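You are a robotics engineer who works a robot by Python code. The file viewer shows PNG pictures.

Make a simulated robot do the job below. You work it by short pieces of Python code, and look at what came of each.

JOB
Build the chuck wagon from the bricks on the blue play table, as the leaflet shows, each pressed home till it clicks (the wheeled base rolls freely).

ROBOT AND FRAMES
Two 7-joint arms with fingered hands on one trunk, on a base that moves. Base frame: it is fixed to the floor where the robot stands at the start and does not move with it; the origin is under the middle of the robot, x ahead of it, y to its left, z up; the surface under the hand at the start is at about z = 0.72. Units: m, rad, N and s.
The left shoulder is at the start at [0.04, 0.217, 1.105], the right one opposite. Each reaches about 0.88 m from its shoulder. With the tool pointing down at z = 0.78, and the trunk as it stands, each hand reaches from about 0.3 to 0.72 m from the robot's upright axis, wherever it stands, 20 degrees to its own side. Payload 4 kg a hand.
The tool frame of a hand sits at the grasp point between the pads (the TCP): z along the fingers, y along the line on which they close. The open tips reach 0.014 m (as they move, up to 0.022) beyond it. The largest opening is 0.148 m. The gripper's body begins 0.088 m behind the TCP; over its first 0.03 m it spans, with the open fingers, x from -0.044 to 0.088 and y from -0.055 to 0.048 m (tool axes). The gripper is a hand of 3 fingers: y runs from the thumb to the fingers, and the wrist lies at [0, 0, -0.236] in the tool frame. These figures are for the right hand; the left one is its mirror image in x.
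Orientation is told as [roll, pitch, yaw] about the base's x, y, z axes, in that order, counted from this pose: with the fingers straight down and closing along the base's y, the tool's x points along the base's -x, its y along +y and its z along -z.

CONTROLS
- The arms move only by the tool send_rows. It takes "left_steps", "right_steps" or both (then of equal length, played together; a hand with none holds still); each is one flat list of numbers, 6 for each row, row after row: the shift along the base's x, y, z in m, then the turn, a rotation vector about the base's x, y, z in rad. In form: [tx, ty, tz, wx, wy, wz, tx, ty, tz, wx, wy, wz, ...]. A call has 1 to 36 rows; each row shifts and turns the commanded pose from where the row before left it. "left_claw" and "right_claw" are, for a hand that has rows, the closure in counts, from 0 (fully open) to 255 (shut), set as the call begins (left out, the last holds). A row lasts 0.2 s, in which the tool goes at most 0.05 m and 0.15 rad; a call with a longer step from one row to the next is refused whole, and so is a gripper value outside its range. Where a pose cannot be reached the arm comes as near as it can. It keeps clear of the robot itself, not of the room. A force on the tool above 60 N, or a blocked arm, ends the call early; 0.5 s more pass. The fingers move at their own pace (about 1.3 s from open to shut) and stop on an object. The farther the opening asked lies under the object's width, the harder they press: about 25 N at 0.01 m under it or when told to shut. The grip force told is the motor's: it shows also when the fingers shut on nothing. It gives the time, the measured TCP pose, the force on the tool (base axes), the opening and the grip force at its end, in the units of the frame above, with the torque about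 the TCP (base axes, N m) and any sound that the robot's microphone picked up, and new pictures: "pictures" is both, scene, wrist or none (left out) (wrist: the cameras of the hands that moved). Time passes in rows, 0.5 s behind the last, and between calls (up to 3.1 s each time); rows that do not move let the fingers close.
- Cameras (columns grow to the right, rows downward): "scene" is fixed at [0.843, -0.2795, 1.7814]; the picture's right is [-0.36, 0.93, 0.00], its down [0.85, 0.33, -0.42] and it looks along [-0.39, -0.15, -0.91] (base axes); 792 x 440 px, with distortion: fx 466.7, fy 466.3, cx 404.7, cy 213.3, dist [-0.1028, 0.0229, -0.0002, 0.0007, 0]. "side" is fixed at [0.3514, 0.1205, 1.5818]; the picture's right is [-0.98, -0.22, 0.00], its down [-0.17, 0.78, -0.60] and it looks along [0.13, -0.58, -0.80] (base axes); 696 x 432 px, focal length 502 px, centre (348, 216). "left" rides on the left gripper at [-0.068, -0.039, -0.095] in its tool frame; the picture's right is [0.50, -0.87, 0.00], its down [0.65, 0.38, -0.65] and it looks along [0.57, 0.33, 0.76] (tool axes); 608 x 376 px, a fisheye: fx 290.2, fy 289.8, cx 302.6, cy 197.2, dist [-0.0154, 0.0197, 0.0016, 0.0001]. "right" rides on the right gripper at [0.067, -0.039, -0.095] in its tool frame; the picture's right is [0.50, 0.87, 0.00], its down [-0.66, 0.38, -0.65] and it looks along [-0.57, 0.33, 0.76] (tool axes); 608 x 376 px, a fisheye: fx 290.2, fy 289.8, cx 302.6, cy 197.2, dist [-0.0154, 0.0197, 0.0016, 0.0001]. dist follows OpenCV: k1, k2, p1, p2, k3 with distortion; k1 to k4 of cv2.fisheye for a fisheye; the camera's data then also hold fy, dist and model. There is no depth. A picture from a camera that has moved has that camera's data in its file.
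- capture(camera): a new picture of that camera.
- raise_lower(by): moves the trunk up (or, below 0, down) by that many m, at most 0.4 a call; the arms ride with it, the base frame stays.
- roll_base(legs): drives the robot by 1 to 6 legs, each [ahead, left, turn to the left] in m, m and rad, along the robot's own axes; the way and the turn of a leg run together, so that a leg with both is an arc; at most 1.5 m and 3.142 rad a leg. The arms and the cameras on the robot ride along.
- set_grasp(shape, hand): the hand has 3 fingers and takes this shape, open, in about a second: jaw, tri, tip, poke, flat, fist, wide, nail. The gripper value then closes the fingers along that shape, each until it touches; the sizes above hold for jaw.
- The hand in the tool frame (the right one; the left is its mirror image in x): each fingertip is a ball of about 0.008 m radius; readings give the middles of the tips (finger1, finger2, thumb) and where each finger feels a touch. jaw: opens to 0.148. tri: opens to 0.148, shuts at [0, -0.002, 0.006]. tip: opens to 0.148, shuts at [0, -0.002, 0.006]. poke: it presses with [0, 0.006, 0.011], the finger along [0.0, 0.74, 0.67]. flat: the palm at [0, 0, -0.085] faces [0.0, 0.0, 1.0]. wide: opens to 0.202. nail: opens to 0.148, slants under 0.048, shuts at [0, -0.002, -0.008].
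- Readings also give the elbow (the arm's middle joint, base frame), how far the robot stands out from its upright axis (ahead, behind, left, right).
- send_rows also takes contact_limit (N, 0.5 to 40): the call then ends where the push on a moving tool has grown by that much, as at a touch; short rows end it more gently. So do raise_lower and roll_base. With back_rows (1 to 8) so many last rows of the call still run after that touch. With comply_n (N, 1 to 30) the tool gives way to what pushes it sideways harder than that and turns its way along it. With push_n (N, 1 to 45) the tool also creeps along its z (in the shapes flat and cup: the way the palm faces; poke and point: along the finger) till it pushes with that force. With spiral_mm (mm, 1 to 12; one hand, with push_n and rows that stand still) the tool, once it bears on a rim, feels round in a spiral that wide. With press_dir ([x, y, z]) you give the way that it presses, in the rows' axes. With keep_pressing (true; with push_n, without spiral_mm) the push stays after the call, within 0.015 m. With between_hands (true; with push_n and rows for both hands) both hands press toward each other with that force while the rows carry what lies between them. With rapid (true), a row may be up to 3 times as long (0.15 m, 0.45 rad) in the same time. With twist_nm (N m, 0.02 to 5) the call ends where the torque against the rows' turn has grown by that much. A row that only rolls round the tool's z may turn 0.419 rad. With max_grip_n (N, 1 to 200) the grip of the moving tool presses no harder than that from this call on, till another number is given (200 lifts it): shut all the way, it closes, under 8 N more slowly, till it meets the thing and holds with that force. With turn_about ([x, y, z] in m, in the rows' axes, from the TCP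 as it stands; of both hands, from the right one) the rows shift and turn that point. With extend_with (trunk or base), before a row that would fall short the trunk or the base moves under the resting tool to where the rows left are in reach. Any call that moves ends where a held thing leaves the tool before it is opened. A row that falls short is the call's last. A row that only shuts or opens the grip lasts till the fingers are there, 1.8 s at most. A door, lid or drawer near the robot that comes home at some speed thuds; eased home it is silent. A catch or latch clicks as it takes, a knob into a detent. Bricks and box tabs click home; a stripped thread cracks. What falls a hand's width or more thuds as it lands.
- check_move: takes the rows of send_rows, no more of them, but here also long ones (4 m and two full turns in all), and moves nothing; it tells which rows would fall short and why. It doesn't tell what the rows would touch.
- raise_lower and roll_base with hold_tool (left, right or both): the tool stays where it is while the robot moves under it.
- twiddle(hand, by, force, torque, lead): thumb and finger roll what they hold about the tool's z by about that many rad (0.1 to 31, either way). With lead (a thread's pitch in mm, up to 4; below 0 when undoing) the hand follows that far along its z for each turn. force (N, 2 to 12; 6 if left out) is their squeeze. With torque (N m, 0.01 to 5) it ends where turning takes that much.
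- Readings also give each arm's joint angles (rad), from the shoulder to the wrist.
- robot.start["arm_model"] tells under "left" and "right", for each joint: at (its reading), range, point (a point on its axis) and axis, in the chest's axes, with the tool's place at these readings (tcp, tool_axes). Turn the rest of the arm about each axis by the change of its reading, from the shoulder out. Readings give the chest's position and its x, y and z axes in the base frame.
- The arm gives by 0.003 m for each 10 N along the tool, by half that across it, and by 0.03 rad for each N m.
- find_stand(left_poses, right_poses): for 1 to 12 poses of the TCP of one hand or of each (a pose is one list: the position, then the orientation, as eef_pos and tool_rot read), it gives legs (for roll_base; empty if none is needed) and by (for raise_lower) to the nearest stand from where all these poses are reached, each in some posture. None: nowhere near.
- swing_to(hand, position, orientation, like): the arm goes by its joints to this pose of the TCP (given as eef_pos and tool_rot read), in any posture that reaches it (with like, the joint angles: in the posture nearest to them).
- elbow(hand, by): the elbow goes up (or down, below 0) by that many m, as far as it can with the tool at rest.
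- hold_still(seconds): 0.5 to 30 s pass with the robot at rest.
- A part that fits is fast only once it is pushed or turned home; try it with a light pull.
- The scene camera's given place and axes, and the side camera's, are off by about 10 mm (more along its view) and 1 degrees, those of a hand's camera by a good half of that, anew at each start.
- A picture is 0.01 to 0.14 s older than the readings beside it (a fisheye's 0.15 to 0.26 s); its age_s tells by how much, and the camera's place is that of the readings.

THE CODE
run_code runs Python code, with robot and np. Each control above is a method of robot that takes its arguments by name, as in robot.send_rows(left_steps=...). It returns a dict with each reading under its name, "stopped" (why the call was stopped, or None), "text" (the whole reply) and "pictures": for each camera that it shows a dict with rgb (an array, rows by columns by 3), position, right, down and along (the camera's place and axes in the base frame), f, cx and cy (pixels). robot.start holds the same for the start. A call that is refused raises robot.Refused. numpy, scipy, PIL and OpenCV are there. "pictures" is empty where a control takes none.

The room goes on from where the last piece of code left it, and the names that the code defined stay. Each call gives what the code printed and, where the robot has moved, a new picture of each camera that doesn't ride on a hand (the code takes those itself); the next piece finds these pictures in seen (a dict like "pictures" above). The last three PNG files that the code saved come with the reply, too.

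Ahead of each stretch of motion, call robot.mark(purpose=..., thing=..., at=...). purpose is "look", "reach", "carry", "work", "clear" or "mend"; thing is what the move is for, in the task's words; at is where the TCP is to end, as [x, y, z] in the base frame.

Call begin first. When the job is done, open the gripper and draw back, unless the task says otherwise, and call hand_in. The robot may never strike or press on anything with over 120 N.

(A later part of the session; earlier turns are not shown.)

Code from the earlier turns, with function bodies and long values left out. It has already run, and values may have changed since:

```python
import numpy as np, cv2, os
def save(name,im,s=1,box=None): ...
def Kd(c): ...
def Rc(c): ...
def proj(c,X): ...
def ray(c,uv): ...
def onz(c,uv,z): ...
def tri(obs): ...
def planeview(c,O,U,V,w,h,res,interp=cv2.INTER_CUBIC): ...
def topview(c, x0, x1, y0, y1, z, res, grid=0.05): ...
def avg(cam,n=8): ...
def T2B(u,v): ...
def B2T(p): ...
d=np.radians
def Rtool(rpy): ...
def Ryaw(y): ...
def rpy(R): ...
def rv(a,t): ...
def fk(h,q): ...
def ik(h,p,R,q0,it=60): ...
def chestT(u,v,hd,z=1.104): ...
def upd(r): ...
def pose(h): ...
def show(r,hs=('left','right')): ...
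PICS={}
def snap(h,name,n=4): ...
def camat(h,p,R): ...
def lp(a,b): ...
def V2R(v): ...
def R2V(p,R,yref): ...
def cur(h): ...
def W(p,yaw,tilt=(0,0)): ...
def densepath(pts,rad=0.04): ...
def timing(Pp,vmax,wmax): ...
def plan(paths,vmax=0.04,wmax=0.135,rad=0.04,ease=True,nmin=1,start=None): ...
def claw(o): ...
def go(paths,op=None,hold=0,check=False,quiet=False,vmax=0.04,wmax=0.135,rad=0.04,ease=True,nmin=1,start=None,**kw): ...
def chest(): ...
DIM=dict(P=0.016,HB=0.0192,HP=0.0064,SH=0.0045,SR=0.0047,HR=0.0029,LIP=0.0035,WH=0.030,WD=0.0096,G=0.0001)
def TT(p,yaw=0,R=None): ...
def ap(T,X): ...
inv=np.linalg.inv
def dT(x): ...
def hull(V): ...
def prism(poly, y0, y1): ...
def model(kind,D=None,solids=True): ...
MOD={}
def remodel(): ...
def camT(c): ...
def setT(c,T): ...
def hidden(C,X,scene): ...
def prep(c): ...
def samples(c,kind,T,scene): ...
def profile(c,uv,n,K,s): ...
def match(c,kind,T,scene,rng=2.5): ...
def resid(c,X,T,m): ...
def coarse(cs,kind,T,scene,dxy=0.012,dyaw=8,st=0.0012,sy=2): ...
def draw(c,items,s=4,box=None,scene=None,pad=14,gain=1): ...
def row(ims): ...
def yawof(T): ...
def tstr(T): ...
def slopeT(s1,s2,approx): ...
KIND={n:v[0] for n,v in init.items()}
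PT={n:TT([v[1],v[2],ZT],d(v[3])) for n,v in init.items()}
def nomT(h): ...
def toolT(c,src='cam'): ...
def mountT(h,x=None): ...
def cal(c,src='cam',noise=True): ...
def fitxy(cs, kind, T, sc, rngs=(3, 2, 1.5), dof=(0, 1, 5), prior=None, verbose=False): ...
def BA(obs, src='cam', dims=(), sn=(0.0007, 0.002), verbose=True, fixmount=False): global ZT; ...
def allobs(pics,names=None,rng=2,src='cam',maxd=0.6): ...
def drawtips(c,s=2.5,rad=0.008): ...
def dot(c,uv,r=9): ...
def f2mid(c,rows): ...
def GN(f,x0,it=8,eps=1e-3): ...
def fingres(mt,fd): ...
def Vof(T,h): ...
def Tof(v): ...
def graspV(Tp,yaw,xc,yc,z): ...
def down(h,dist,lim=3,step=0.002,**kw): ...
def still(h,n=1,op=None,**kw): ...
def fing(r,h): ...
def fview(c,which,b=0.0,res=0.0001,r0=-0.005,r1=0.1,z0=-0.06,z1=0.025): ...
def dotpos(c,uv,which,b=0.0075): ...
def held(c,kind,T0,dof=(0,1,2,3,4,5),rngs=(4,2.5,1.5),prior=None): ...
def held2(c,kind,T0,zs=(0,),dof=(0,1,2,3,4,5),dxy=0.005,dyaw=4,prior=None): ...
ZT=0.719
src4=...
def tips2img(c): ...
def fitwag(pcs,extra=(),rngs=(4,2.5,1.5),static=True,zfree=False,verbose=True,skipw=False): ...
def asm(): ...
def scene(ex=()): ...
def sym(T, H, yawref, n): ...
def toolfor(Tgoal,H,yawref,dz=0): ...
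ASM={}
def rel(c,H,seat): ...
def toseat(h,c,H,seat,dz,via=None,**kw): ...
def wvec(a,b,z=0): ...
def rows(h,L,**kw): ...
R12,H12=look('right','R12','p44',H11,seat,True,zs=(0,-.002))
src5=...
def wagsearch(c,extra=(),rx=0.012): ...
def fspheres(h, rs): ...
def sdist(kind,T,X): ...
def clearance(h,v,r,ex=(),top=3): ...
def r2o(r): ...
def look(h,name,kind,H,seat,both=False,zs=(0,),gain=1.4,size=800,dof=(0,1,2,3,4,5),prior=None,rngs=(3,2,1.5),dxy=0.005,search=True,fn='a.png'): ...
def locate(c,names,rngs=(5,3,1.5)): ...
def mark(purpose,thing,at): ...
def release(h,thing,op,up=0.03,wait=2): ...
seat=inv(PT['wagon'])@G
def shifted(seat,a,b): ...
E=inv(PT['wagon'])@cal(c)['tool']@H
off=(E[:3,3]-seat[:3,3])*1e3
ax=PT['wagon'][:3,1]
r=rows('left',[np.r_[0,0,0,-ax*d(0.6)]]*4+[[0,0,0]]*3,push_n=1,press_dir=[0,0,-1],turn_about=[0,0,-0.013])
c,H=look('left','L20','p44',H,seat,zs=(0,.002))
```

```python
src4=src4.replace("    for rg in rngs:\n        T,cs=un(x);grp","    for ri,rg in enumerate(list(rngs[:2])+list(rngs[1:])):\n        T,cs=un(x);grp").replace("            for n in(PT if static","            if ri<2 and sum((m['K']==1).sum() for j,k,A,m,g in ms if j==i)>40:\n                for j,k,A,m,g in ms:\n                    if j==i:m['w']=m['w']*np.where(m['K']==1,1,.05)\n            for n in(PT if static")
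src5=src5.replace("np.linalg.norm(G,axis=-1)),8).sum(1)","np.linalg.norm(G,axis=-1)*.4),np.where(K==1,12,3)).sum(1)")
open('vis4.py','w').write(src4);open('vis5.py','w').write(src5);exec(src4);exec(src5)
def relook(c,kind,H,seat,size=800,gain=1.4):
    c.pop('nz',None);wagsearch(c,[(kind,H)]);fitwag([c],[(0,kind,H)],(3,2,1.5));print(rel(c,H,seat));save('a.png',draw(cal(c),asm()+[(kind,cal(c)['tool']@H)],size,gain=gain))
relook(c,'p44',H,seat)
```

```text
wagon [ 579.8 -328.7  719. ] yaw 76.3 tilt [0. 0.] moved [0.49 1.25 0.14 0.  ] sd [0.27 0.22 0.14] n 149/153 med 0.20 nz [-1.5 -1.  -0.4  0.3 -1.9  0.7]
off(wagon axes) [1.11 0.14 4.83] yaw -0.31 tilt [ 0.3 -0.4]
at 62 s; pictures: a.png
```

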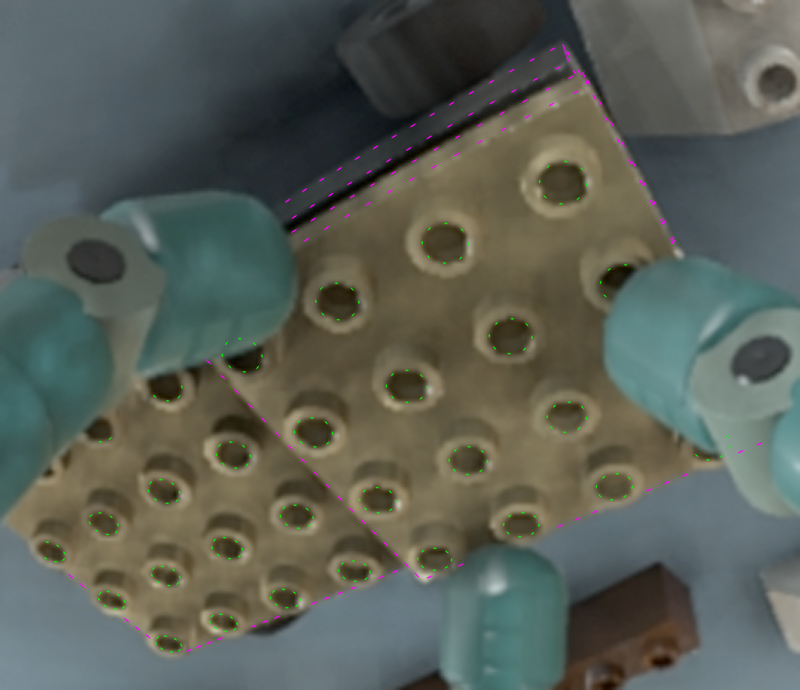

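```python
r=rows('left',[[0,0,0.0013],np.r_[wvec(-1.5,-0.1,0),0,0,d(.25)]])
c,H=look('left','L21','p44',H,seat)
```

```text
t=62.3 stopped=None
  left p [ 0.5891 -0.3007  0.7759] rot [ -0.6   0.2 165.8] F [0.4, 1.3, 0.4] open 0.054 gf 14.3 q [ 1.18  0.62 -1.36  2.13 -2.6   2.14  2.41]
held [ 0.2 -1.3 19.5] yaw 179.8 tilt [ 0.5 -1.1] {'n': 178, 'tot': 187, 'med': 0.23, 'sd': array([0.09, 0.06, 0.15, 0.19, 0.17, 0.1 ])}
search moved [-2.5 -2. ]
wagon [ 579.4 -330.6  719. ] yaw 76.2 tilt [0. 0.] moved [ 0.61  1.89  0.48 -0.01] sd [0.26 0.22 0.14] n 149/154 med 0.21 nz [-2.  -1.3 -0.5 -0.4 -1.   0.7]
off(wagon axes) [1.28 0.32 5.1 ] yaw -0.32 tilt [ 0.6 -0.4]
at 62 s; pictures: scene, side, a.png
```

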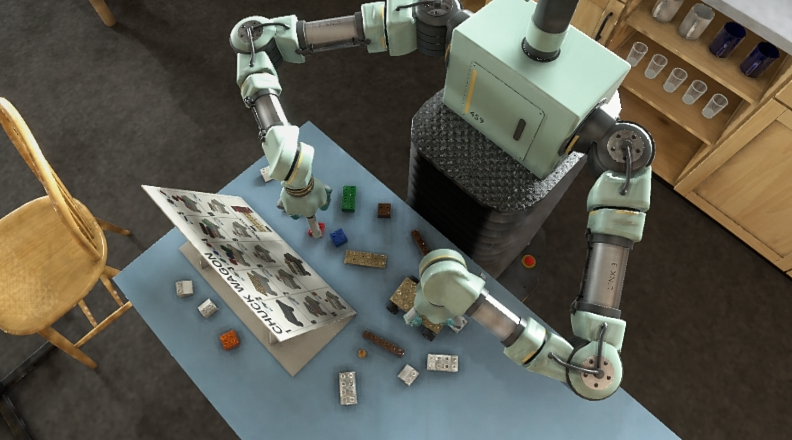

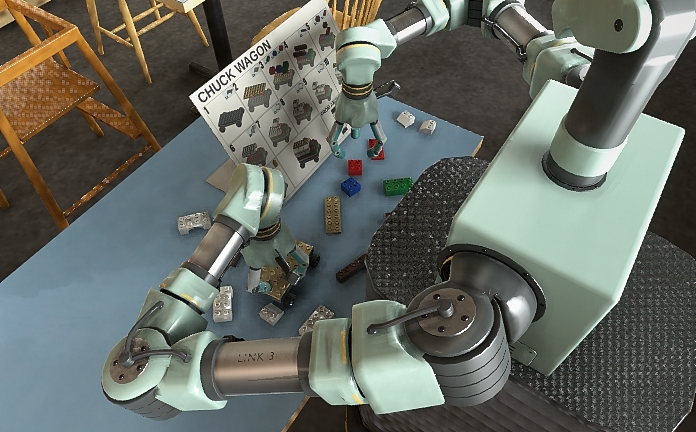

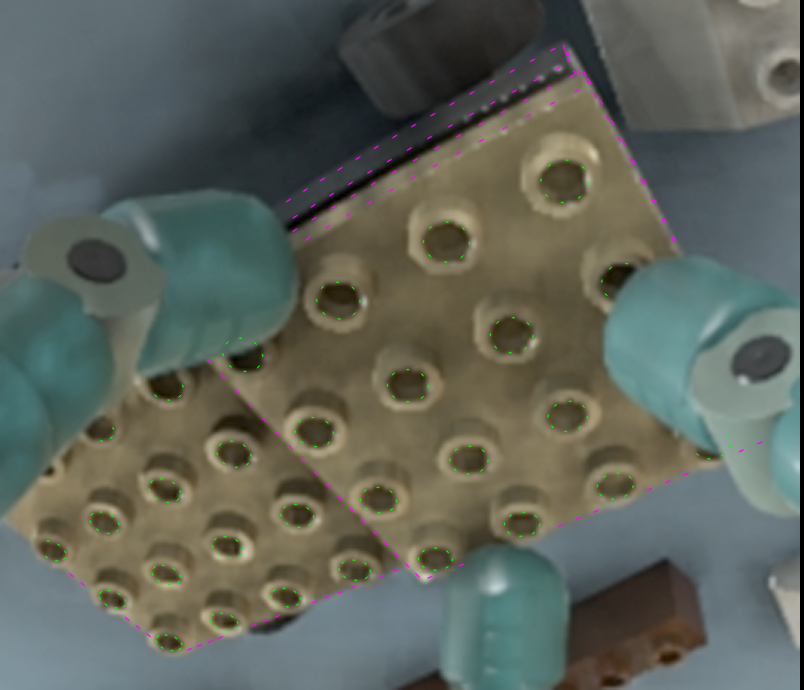

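```python
r=rows('left',[[0,0,0.0016],[0,0,0],np.r_[wvec(-1.2,-0.3,0),0,0,d(.3)]])
c,H=look('left','L22','p44',H,seat)
```

```text
t=63.2 stopped=None
  left p [ 0.5891 -0.3008  0.7763] rot [ -0.6   0.1 166.2] F [-0.5, 0.0, 0.0] open 0.0538 gf 15.0 q [ 1.18  0.62 -1.36  2.13 -2.6   2.14  2.42]
held [ 0.1 -1.3 19.5] yaw 179.7 tilt [ 0.6 -1.4] {'n': 177, 'tot': 186, 'med': 0.27, 'sd': array([0.1 , 0.07, 0.16, 0.2 , 0.17, 0.1 ])}
search moved [-0.5 -2. ]
wagon [ 579.7 -331.3  719. ] yaw 76.4 tilt [0. 0.] moved [-0.12  1.54  0.16  0.01] sd [0.26 0.25 0.15] n 161/165 med 0.22 nz [-1.8 -0.3 -0.4  0.4 -0.5  0.3]
off(wagon axes) [0.86 0.76 6.42] yaw 0.02 tilt [ 0.7 -0.5]
at 63 s; pictures: scene, side, a.png
```

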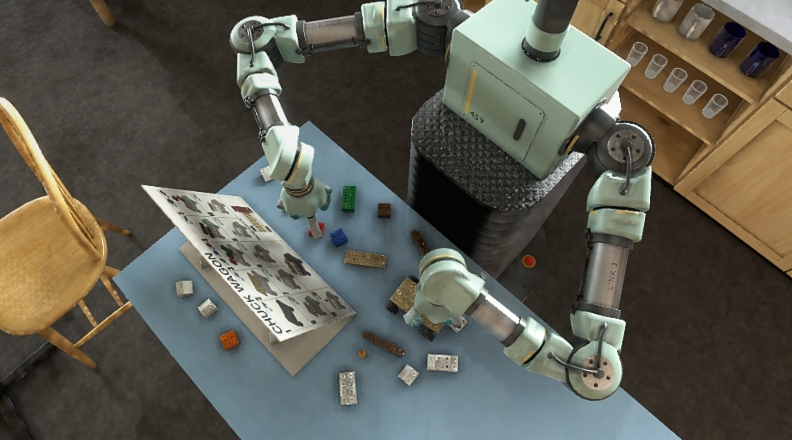

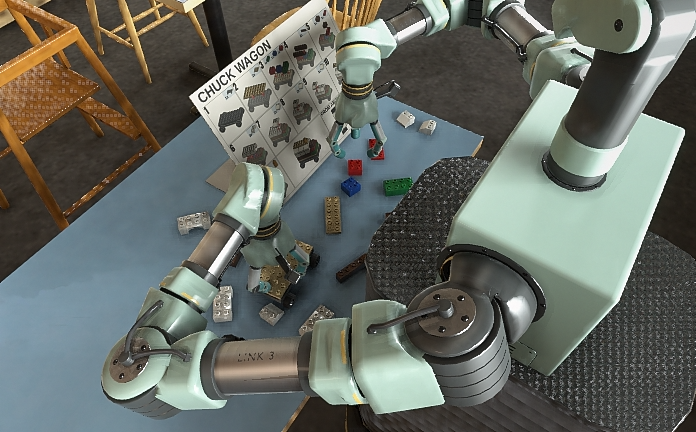

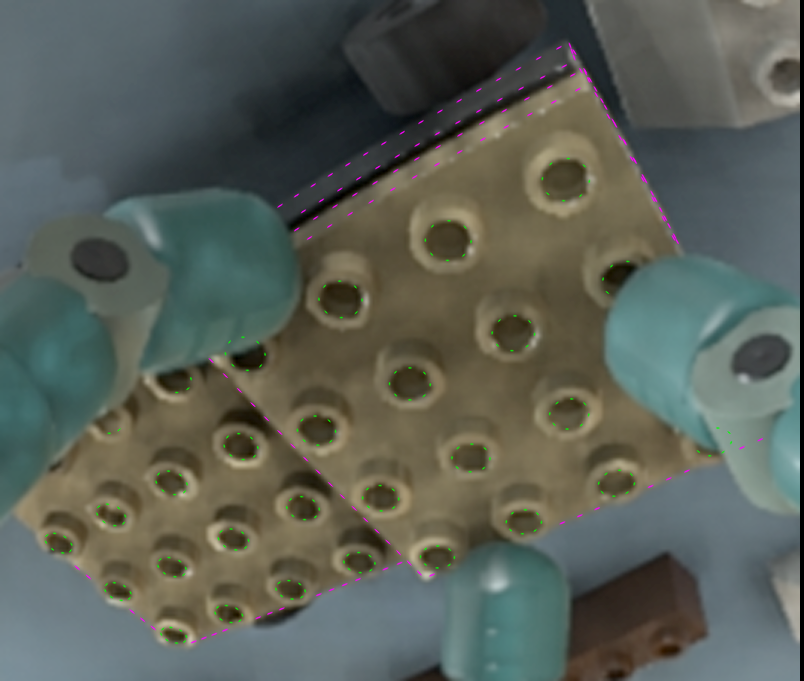

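```python
src6=r'''
def relfit(c,kind,H,seat,Tw,holes=1.,edges=1.,tiltsd=.3,zsd=3,verbose=True,parts=None):
    """wagon group and held part fitted in the camera's own frame; the wagon's tilt tied to the arm's reading"""
    cc=cal(c);Tp=cc['tool']@H;grp=[('wagon',np.eye(4))]+[(KIND[n],ASM[n]) for n in ASM];x=np.zeros(12)
    cw=TT([0,0,.04]);ch=TT([0,0,MOD[kind]['h']])
    def un(x):
        s=np.array([1e-3]*3+[np.pi/180]*3);return Tw@cw@dT(x[:6]*s)@inv(cw),Tp@ch@dT(x[6:]*s)@inv(ch)
    for rg in(2,1.5):
        A,B=un(x);sc=[(k,A@a) for k,a in grp]+[(kind,B)]
        ms=[(k,a,match(cc,k,A@a,sc,rg)) for k,a in grp]+[(kind,None,match(cc,kind,B,sc,rg))];ms=[m for m in ms if m[2] is not None and len(m[2]['i'])]
        for k,a,m in ms:m['w']=m['w']*np.where(m['K']==1,holes,edges)
        def f(x):
            A,B=un(x);r=np.concatenate([resid(cc,MOD[k]['X'],B if a is None else A@a,m) for k,a,m in ms])
            return np.r_[np.sign(r)*np.sqrt(.16*np.log1p(r*r/.16))*2,x[3:5]/tiltsd,x[2]/zsd,x/10]
        s=GN(f,x);x=s.x
    A,B=un(x);E=inv(A)@B;o=(E[:3,3]-seat[:3,3])*1e3
    if verbose:print('  off',np.round(o,2),'yaw %.2f'%np.degrees(yawof(inv(seat)@E)),'tilt',np.round(np.degrees(E[:2,2]),1),'dw',np.round(x[:6],1))
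    return o,E
'''
open('vis6.py','w').write(src6);exec(src6)
Wnow=PT['wagon'].copy()
for nm in('L17','L18','L19','L20','L21','L22'):
    c_=PICS[nm];H_,inf,_=held2(c_,'p44',H,(0,));PT['wagon']=Wnow.copy();wagsearch(c_,[('p44',H_)]);fitwag([c_],[(0,'p44',H_)],(3,2,1.5),verbose=False);print(nm,rel(c_,H_,seat))
    for ho,ed in((1,1),(1,.01),(.01,1)):relfit(c_,'p44',H_,seat,PT['wagon'],ho,ed)
PT['wagon']=Wnow
save('a.png',PICS['L22'],8,(190,90,390,250))
```

```text
L17 off(wagon axes) [ 0.78 -0.6   6.94] yaw 0.35 tilt [-0.1 -0. ]
  off [ 0.77 -0.56  7.02] yaw 0.38 tilt [-0.1  0. ] dw [ 0.  -0.  -0.   0.   0.1 -0. ]
  off [ 0.62 -0.86  6.69] yaw 0.28 tilt [-0.  -0.2] dw [ 0.1  0.1  0.1 -0.1  0.   0.1]
  off [ 0.88 -0.43  7.12] yaw 0.43 tilt [-0.6 -0.1] dw [-0.   0.   0.2  0.2 -0.  -0. ]
L18 off(wagon axes) [ 1.09 -0.55  4.86] yaw -0.26 tilt [-0.2 -0.4]
  off [ 1.17 -0.46  5.06] yaw -0.25 tilt [-0.3 -0.4] dw [-0.1 -0.1 -0.2  0.   0.1 -0. ]
  off [ 1.18 -0.55  4.87] yaw -0.10 tilt [-0.4 -0.3] dw [-0.1 -0.1 -0.2 -0.   0.1 -0. ]
  off [ 1.16 -0.42  5.11] yaw -0.37 tilt [-0.5 -0.3] dw [-0.1 -0.1 -0.   0.1  0.   0.1]
L19 off(wagon axes) [ 1.21 -0.56  4.62] yaw -0.19 tilt [ 0.  -0.3]
  off [ 1.4  -0.36  5.  ] yaw -0.15 tilt [-0.1 -0.5] dw [-0.2 -0.1 -0.3 -0.1  0.2 -0. ]
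  off [ 1.04 -0.88  4.36] yaw -0.24 tilt [ 0.1 -0.4] dw [-0.   0.  -0.1 -0.1  0.   0.1]
  off [ 1.59 -0.11  5.27] yaw -0.14 tilt [-0.4 -0.9] dw [-0.2 -0.  -0.  -0.1  0.1 -0.1]
L20 off(wagon axes) [1.11 0.14 4.83] yaw -0.31 tilt [ 0.3 -0.4]
  off [1.11 0.16 4.89] yaw -0.29 tilt [ 0.2 -0.4] dw [ 0.  -0.  -0.   0.   0.1 -0. ]
  off [ 1.05 -0.06  4.63] yaw -0.13 tilt [ 0.2 -0.2] dw [-0.2 -0.1 -0.2 -0.   0.1 -0. ]
  off [ 0.69 -0.18  4.17] yaw -0.17 tilt [1.2 0.1] dw [ 0.5  0.2  0.4  0.1  0.1 -0.2]
L21 off(wagon axes) [1.28 0.32 5.1 ] yaw -0.32 tilt [ 0.6 -0.4]
  off [1.28 0.33 5.13] yaw -0.31 tilt [ 0.5 -0.3] dw [ 0.  -0.  -0.   0.1  0.  -0. ]
  off [ 1.12 -0.05  4.73] yaw -0.14 tilt [0.5 0. ] dw [-0.1 -0.1 -0.2  0.1  0.   0. ]
  off [1.33 0.19 4.91] yaw -0.31 tilt [ 1.3 -0.1] dw [-0.   0.   0.   0.1  0.  -0. ]
L22 off(wagon axes) [1.3  0.85 6.75] yaw -0.17 tilt [ 0.7 -0.5]
  off [1.41 0.94 6.99] yaw -0.16 tilt [ 0.6 -0.5] dw [-0.1 -0.1 -0.2  0.   0.1 -0. ]
  off [0.89 0.32 6.02] yaw 0.03 tilt [0.7 0. ] dw [ 0.1  0.1  0.1  0.1  0.  -0. ]
  off [1.44 0.71 6.62] yaw -0.30 tilt [ 1.5 -0.1] dw [-0.1 -0.1 -0.   0.1  0.   0. ]
at 63 s; pictures: a.png
```

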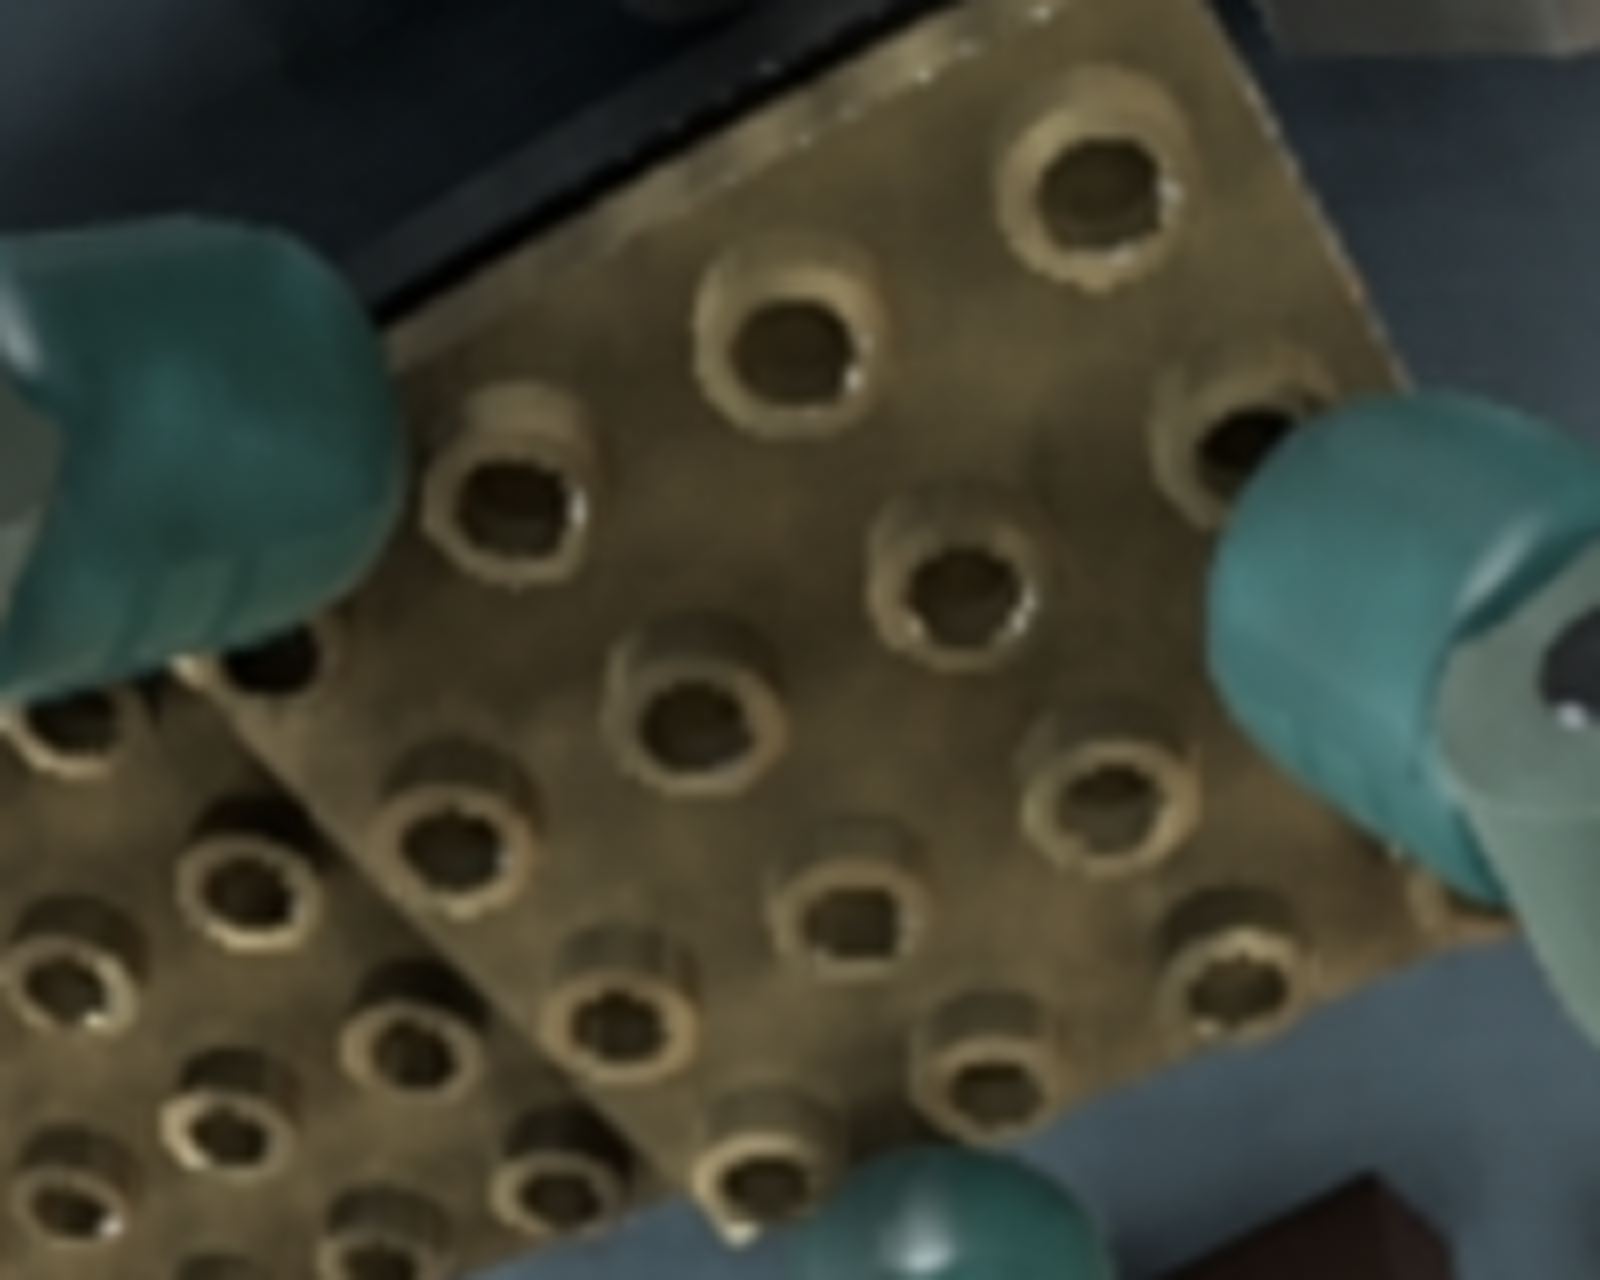

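```python
r=rows('left',[wvec(-0.3,-0.1,0.7),wvec(-0.9,-0.3,0)])
c,H=look('left','L23','p44',H,seat);o,E=relfit(c,'p44',H,seat,PT['wagon'],1,.01)
```

```text
t=63.9 stopped=None
  left p [ 0.589  -0.3026  0.7784] rot [ -0.6   0.1 166.2] F [-0.1, -0.2, 0.3] open 0.0538 gf 15.0 q [ 1.19  0.62 -1.36  2.12 -2.59  2.14  2.42]
held [ 0.3 -1.2 19.7] yaw 179.7 tilt [ 0.5 -1.4] {'n': 177, 'tot': 186, 'med': 0.22, 'sd': array([0.09, 0.06, 0.15, 0.18, 0.16, 0.09])}
wagon [ 579.4 -331.2  719. ] yaw 76.3 tilt [0. 0.] moved [ 1.49  1.88 -0.09 -0.07] sd [0.24 0.21 0.14] n 169/173 med 0.28 nz [-2.  -1.4  0.1 -0.5 -1.4 -0.3]
off(wagon axes) [ 0.31 -0.43  7.43] yaw 0.19 tilt [ 0.8 -0.5]
  off [-0.16 -0.84  6.91] yaw 0.39 tilt [ 0.7 -0.2] dw [ 0.3  0.1  0.1  0.   0.  -0.1]
at 64 s; pictures: scene, side, a.png
```

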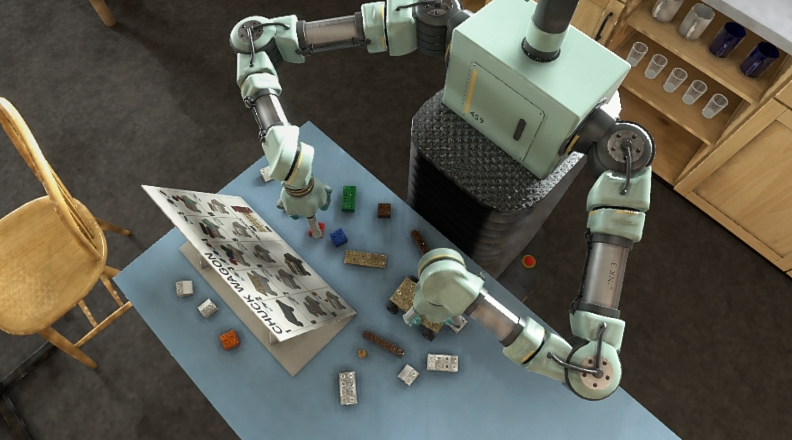

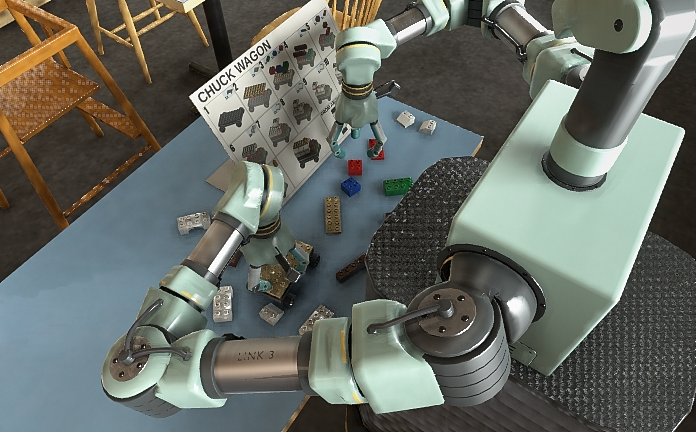

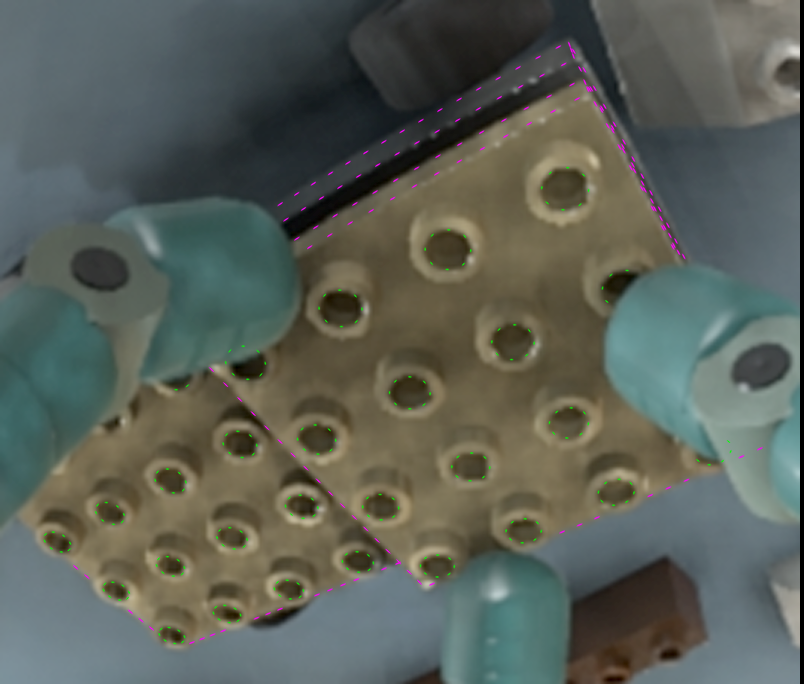

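```python
c=PICS['L23'];cc=cal(c);Tp=cc['tool']@H
T1,inf=fitxy([cc],'p44',PT['wagon']@ASM['plateR'],[('p44',Tp)],(2,1.5));print('plate1',tstr(inv(PT['wagon'])@T1),inf)
def prof_im(c,T,O,U,V,w,h,res=0.00006,gain=1.6):
    im=planeview(c,ap(T,O),T[:3,:3]@U,T[:3,:3]@V,w,h,res);return (255*(im/255.)**(1/gain)).astype(np.uint8)
ims=[]
for z in(DIM['WH'],DIM['WH']+0.0064+0.0074):
    im=prof_im(cc,PT['wagon'],[0.072,0.04,z],[-1,0,0],[0,-1,0],0.04,0.04).copy()
    for x in(64,):cv2.line(im,(int((72-x)/.06),0),(int((72-x)/.06),666),(255,0,255),1)
    cv2.line(im,(0,int(8/.06)),(666,int(8/.06)),(255,0,255),1);ims.append(im)
save('a.png',row(ims))
c12=cal(R12);Tw12=inv(np.eye(4))@TT([0.5761,-0.3447,ZT],d(75.6))
save('b.png',row([cv2.resize((255*(PICS[n]['rgb'][b[1]:b[3],b[0]:b[2]]/255.)**.6).astype(np.uint8),None,fx=9,fy=9,interpolation=cv2.INTER_CUBIC) for n,b in(('R12',(235,70,320,150)),('L23',(300,70,385,150)))]))
```

```text
plate1 [-31.8   0.1  31.7] yaw -90.0 tilt [0. 0.] {'n': 115, 'tot': 115, 'med': 0.2, 'sd': array([0.06, 0.08, 0.15])}
at 64 s; pictures: a.png, b.png
```

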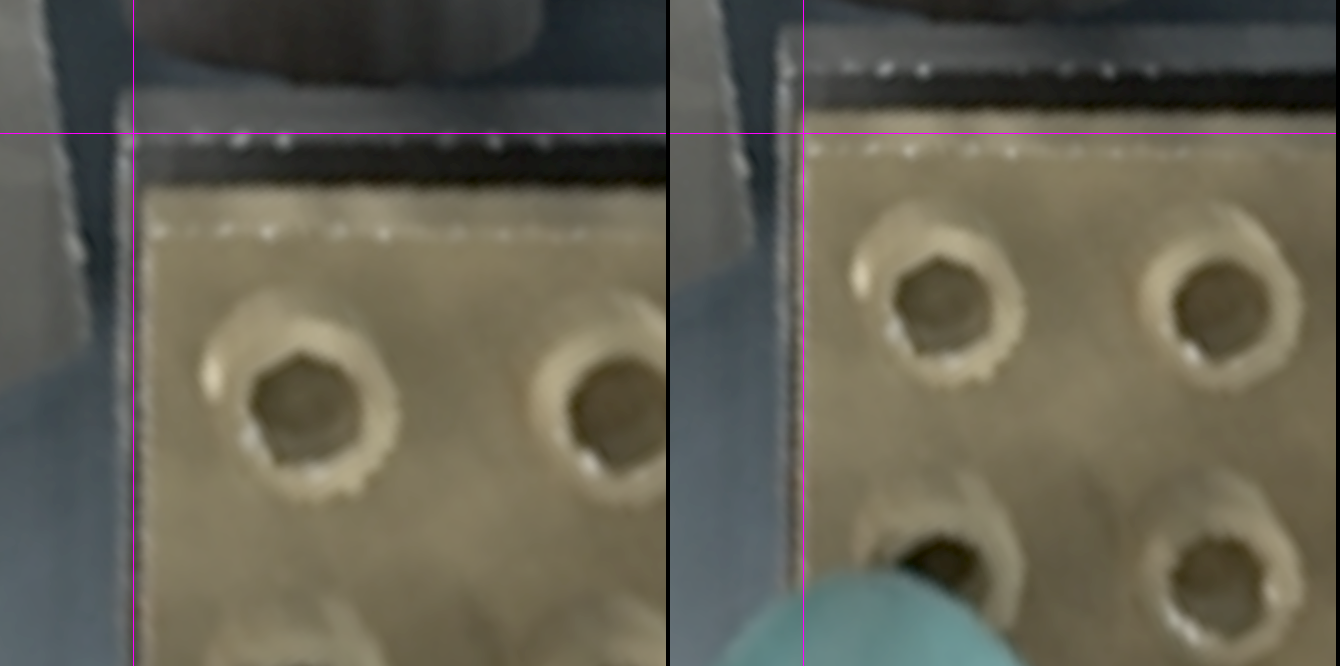

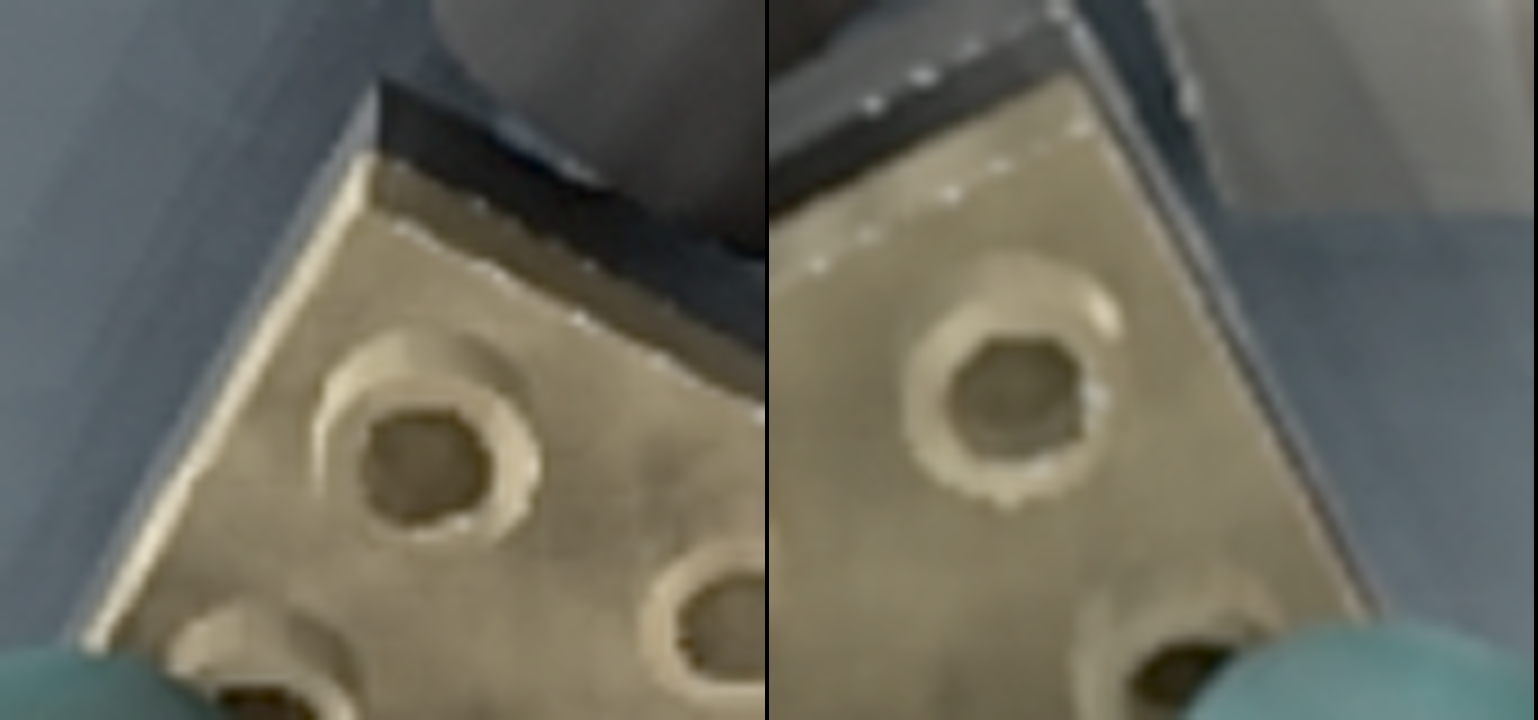

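```python
ims=[]
for nm in('L19','L20'):
    c_=PICS[nm];H_,inf,_=held2(c_,'p44',H,(0,));PT['wagon']=Wnow.copy();wagsearch(c_,[('p44',H_)]);fitwag([c_],[(0,'p44',H_)],(3,2,1.5),verbose=False)
    res=0.00008
    im=prof_im(cal(c_),PT['wagon'],[-0.036,0.036,DIM['WH']+0.0108],[1,0,0],[0,-1,0],0.062,0.072,res,1.4).copy()
    for x in(-24,-8,0.25,8,24):cv2.line(im,(int((x+36)/.08),0),(int((x+36)/.08),900),(255,0,255) if x!=.25 else(0,255,255),1)
    for y in(-31.75,-24,-8,8,24):cv2.line(im,(0,int((36-y)/.08)),(775,int((36-y)/.08)),(255,0,255),1)
    ims.append(im)
PT['wagon']=Wnow.copy();save('a.png',row(ims))
```

```text
at 64 s; pictures: a.png
```

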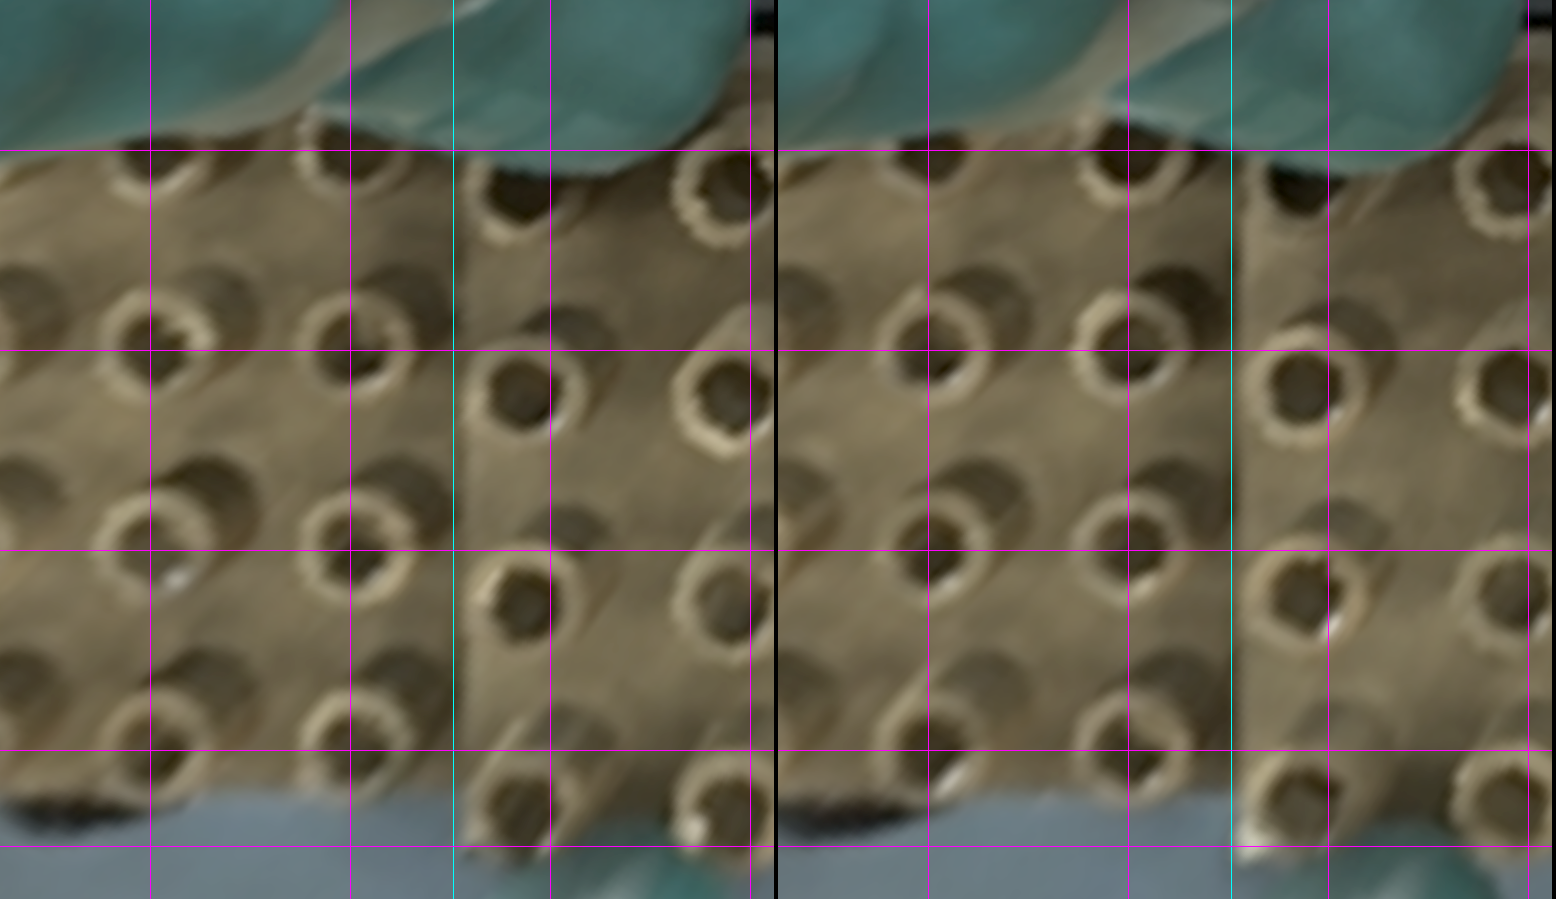

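```python
r=rows('left',[np.r_[wvec(.3,.7,0),0,0,-d(.15)]]+[[0,0,-0.001]]*7,contact_limit=3)
c,H=look('left','L24','p44',H,seat);o,E=relfit(c,'p44',H,seat,PT['wagon'],1,.01)
```

```text
t=65.8 stopped=stopped in row 7 (left hand): the force on the tool changed by as much as was asked; the commanded pose now lies on the row's line, as far along as the tool got
  left p [ 0.5886 -0.3022  0.7748] rot [ -0.7   0.1 166.2] F [-1.0, 0.5, 1.3] open 0.053 gf 15.4 q [ 1.18  0.62 -1.36  2.12 -2.6   2.14  2.42]
held [-0.2 -0.9 19.6] yaw -179.7 tilt [ 0.8 -0.9] {'n': 172, 'tot': 184, 'med': 0.28, 'sd': array([0.12, 0.09, 0.2 , 0.19, 0.19, 0.11])}
wagon [ 579.1 -332.9  719. ] yaw 76.1 tilt [0. 0.] moved [-0.19  0.73 -0.26  0.01] sd [0.25 0.24 0.17] n 145/158 med 0.18 nz [-1.2 -0.5 -0.6 -0.7 -1.  -0.5]
off(wagon axes) [0.6  0.85 4.6 ] yaw -0.23 tilt [ 0.2 -0.8]
  off [0.12 0.16 3.67] yaw -0.12 tilt [ 0.7 -0.3] dw [ 0.   0.1  0.1  0.1 -0.1  0.1]
at 66 s; pictures: scene, side, a.png
```

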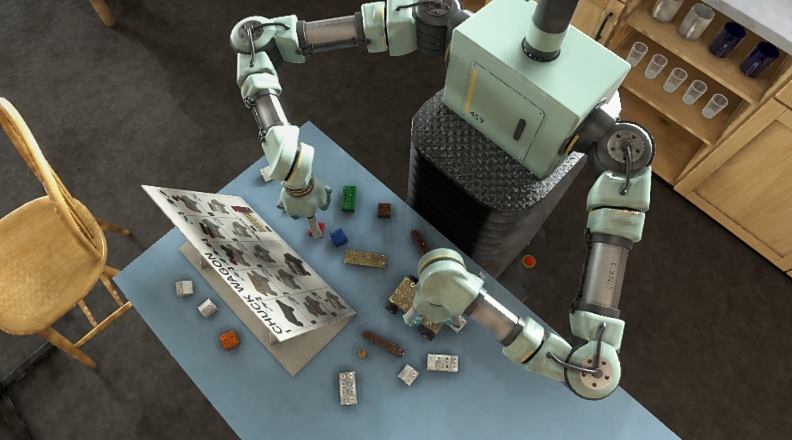

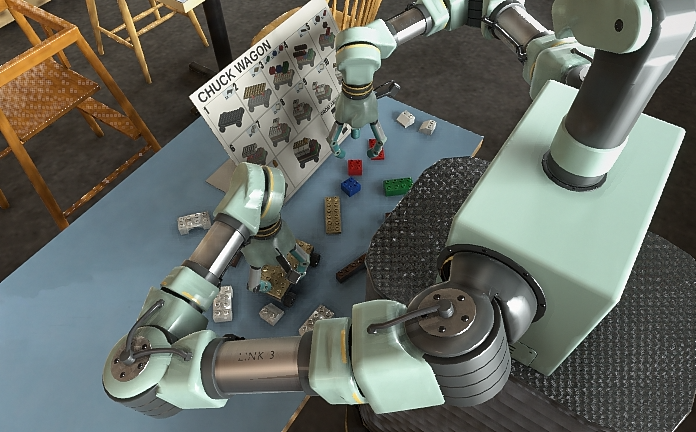

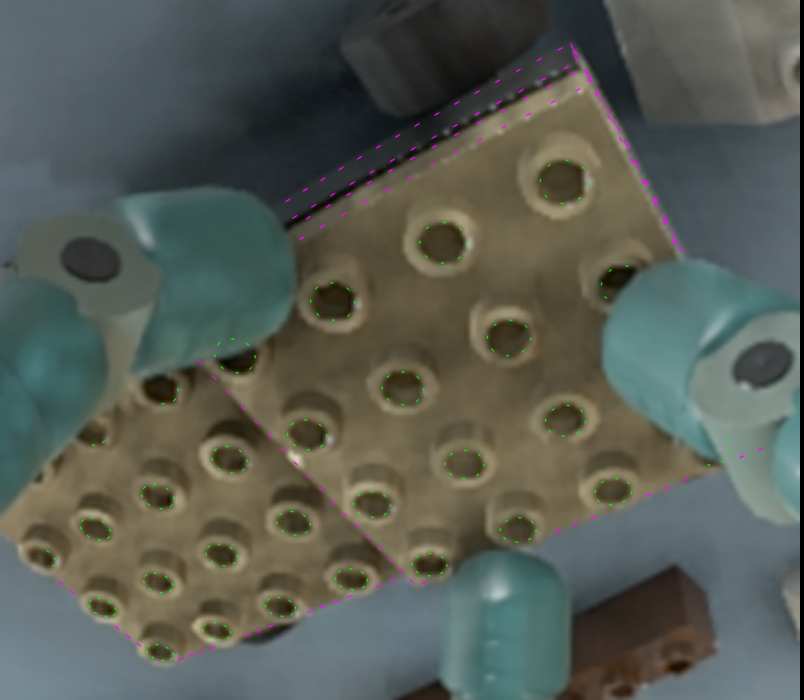

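```python
mark('work','left tan 4x4 plate',pose('left')[0]-[0,0,0.004])
r=rows('left',[np.r_[0,0,0,ax*d(0.45)]]*5+[[0,0,0]]*7,push_n=45,press_dir=[0,0,-1],turn_about=[0,0,-0.013]);fing(r,'left');print(r['left_ft_torque'])
c,H=look('left','L25','p44',H,seat,zs=(0,-.002));o,E=relfit(c,'p44',H,seat,PT['wagon'],1,.01)
```

```text
t=68.7 stopped=None
  left p [ 0.5879 -0.3042  0.77  ] rot [  1.8   0.7 166.4] F [-4.2, 1.6, 45.6] open 0.0566 gf 15.6 q [ 1.14  0.64 -1.33  2.12 -2.6   2.09  2.42]
{'left_fingertips': [[-0.0353, 0.0161, 0.0053], [0.0338, 0.0158, 0.0047], [0.0003, -0.0248, 0.0022]], 'left_touch': [[-0.0324, 0.0187, 0.0121], [0.0309, 0.0181, 0.0134], [-0.0012, -0.0252, 0.0102]]}
[0.17, 0.24, 0.08]
held [-0.1  1.9 17.7] yaw -179.6 tilt [ 0.7 -0.1] {'n': 174, 'tot': 188, 'med': 0.23, 'sd': array([0.11, 0.08, 0.17, 0.19, 0.16, 0.09])}
search moved [-5.  -1.5]
wagon [ 578.1 -337.3  719. ] yaw 75.9 tilt [0. 0.] moved [ 0.47  1.47 -0.21  0.04] sd [0.25 0.21 0.13] n 154/169 med 0.25 nz [-2.1 -0.9 -0.7 -0.5 -1.8 -0.4]
off(wagon axes) [0.08 0.51 1.48] yaw 0.15 tilt [ 1.9 -0. ]
  off [0.25 0.28 1.44] yaw 0.01 tilt [2. 0.] dw [-0.3 -0.  -0.2 -0.  -0.   0.2]
at 69 s; pictures: scene, side, a.png
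```

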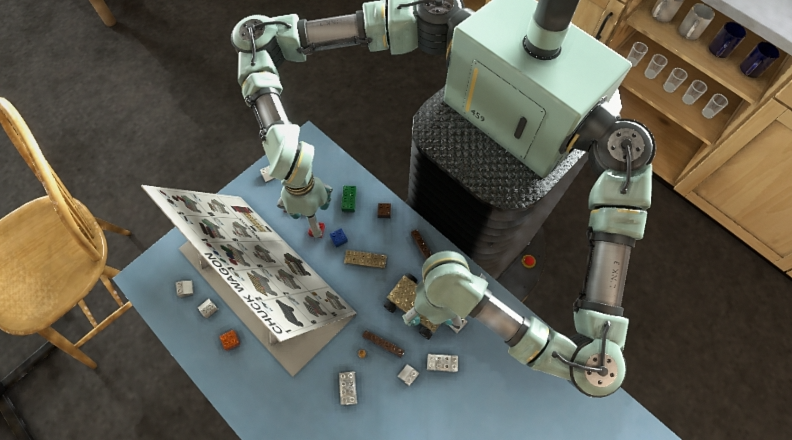

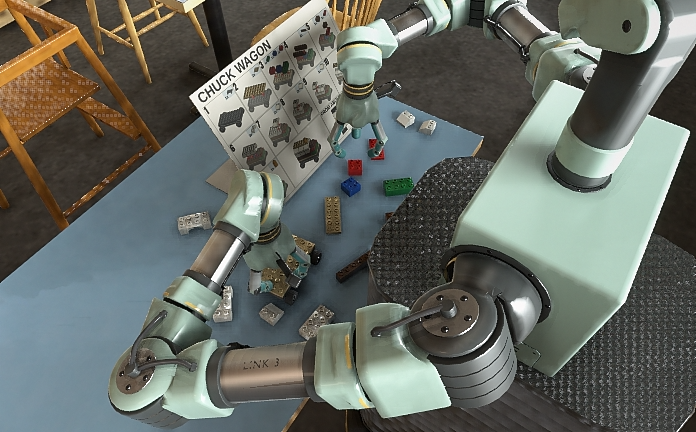

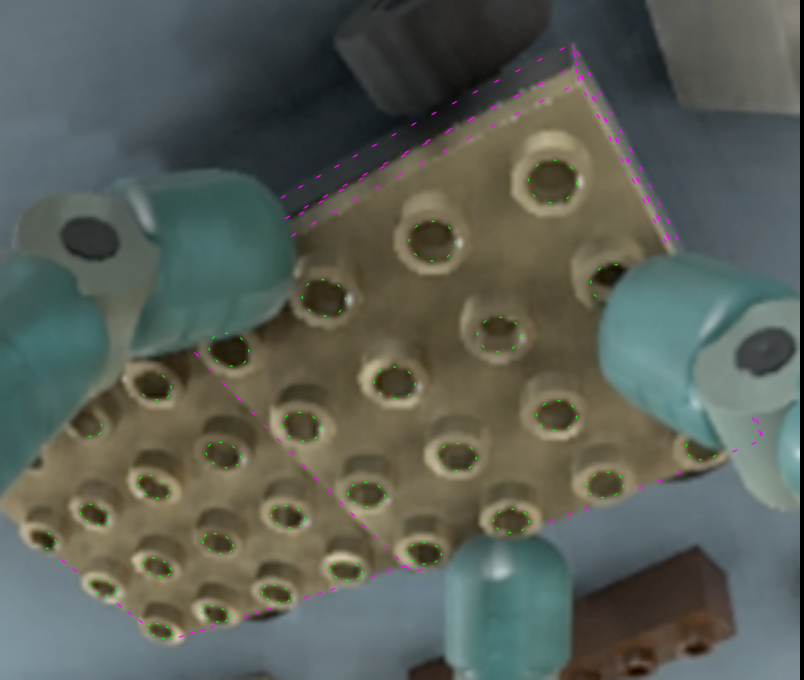

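```python
r=rows('left',[np.r_[0,0,0,-ax*d(0.8)]]*5+[[0,0,0]]*3,push_n=45,press_dir=[0,0,-1],turn_about=[0,0,-0.013]);fing(r,'left');print(r['left_ft_torque'])
c,H=look('left','L26','p44',H,seat,zs=(0,-.002));o,E=relfit(c,'p44',H,seat,PT['wagon'],1,.01)
```

```text
t=70.6 stopped=None heard=click
  left p [ 0.588  -0.3057  0.7679] rot [ -2.1   0.7 166.4] F [-3.5, 1.4, 45.4] open 0.0566 gf 15.0 q [ 1.18  0.6  -1.39  2.09 -2.62  2.14  2.42]
  >> ['heard: click']
{'left_fingertips': [[-0.0349, 0.0141, 0.0053], [0.0335, 0.0137, 0.0052], [-0.0007, -0.026, 0.0021]], 'left_touch': [[-0.032, 0.0155, 0.0126], [0.0308, 0.0162, 0.0124], [-0.0007, -0.0264, 0.0103]]}
[0.12, 0.17, 0.08]
held [-0.2  0.1 17.1] yaw -179.8 tilt [ 1.  -1.5] {'n': 180, 'tot': 191, 'med': 0.25, 'sd': array([0.11, 0.08, 0.17, 0.19, 0.18, 0.11])}
wagon [ 578.2 -336.8  719. ] yaw 76.0 tilt [0. 0.] moved [-0.5   1.5   0.12  0.02] sd [0.24 0.2  0.12] n 165/177 med 0.26 nz [-1.8 -0.3 -0.6 -0.2 -1.5  2.4]
off(wagon axes) [0.46 0.66 0.74] yaw 0.00 tilt [-0.5 -0.4]
  off [0.25 0.22 0.32] yaw 0.02 tilt [-0.2 -0.1] dw [-0.2 -0.1 -0.2  0.   0.1  0.1]
at 71 s; pictures: scene, side, a.png
```

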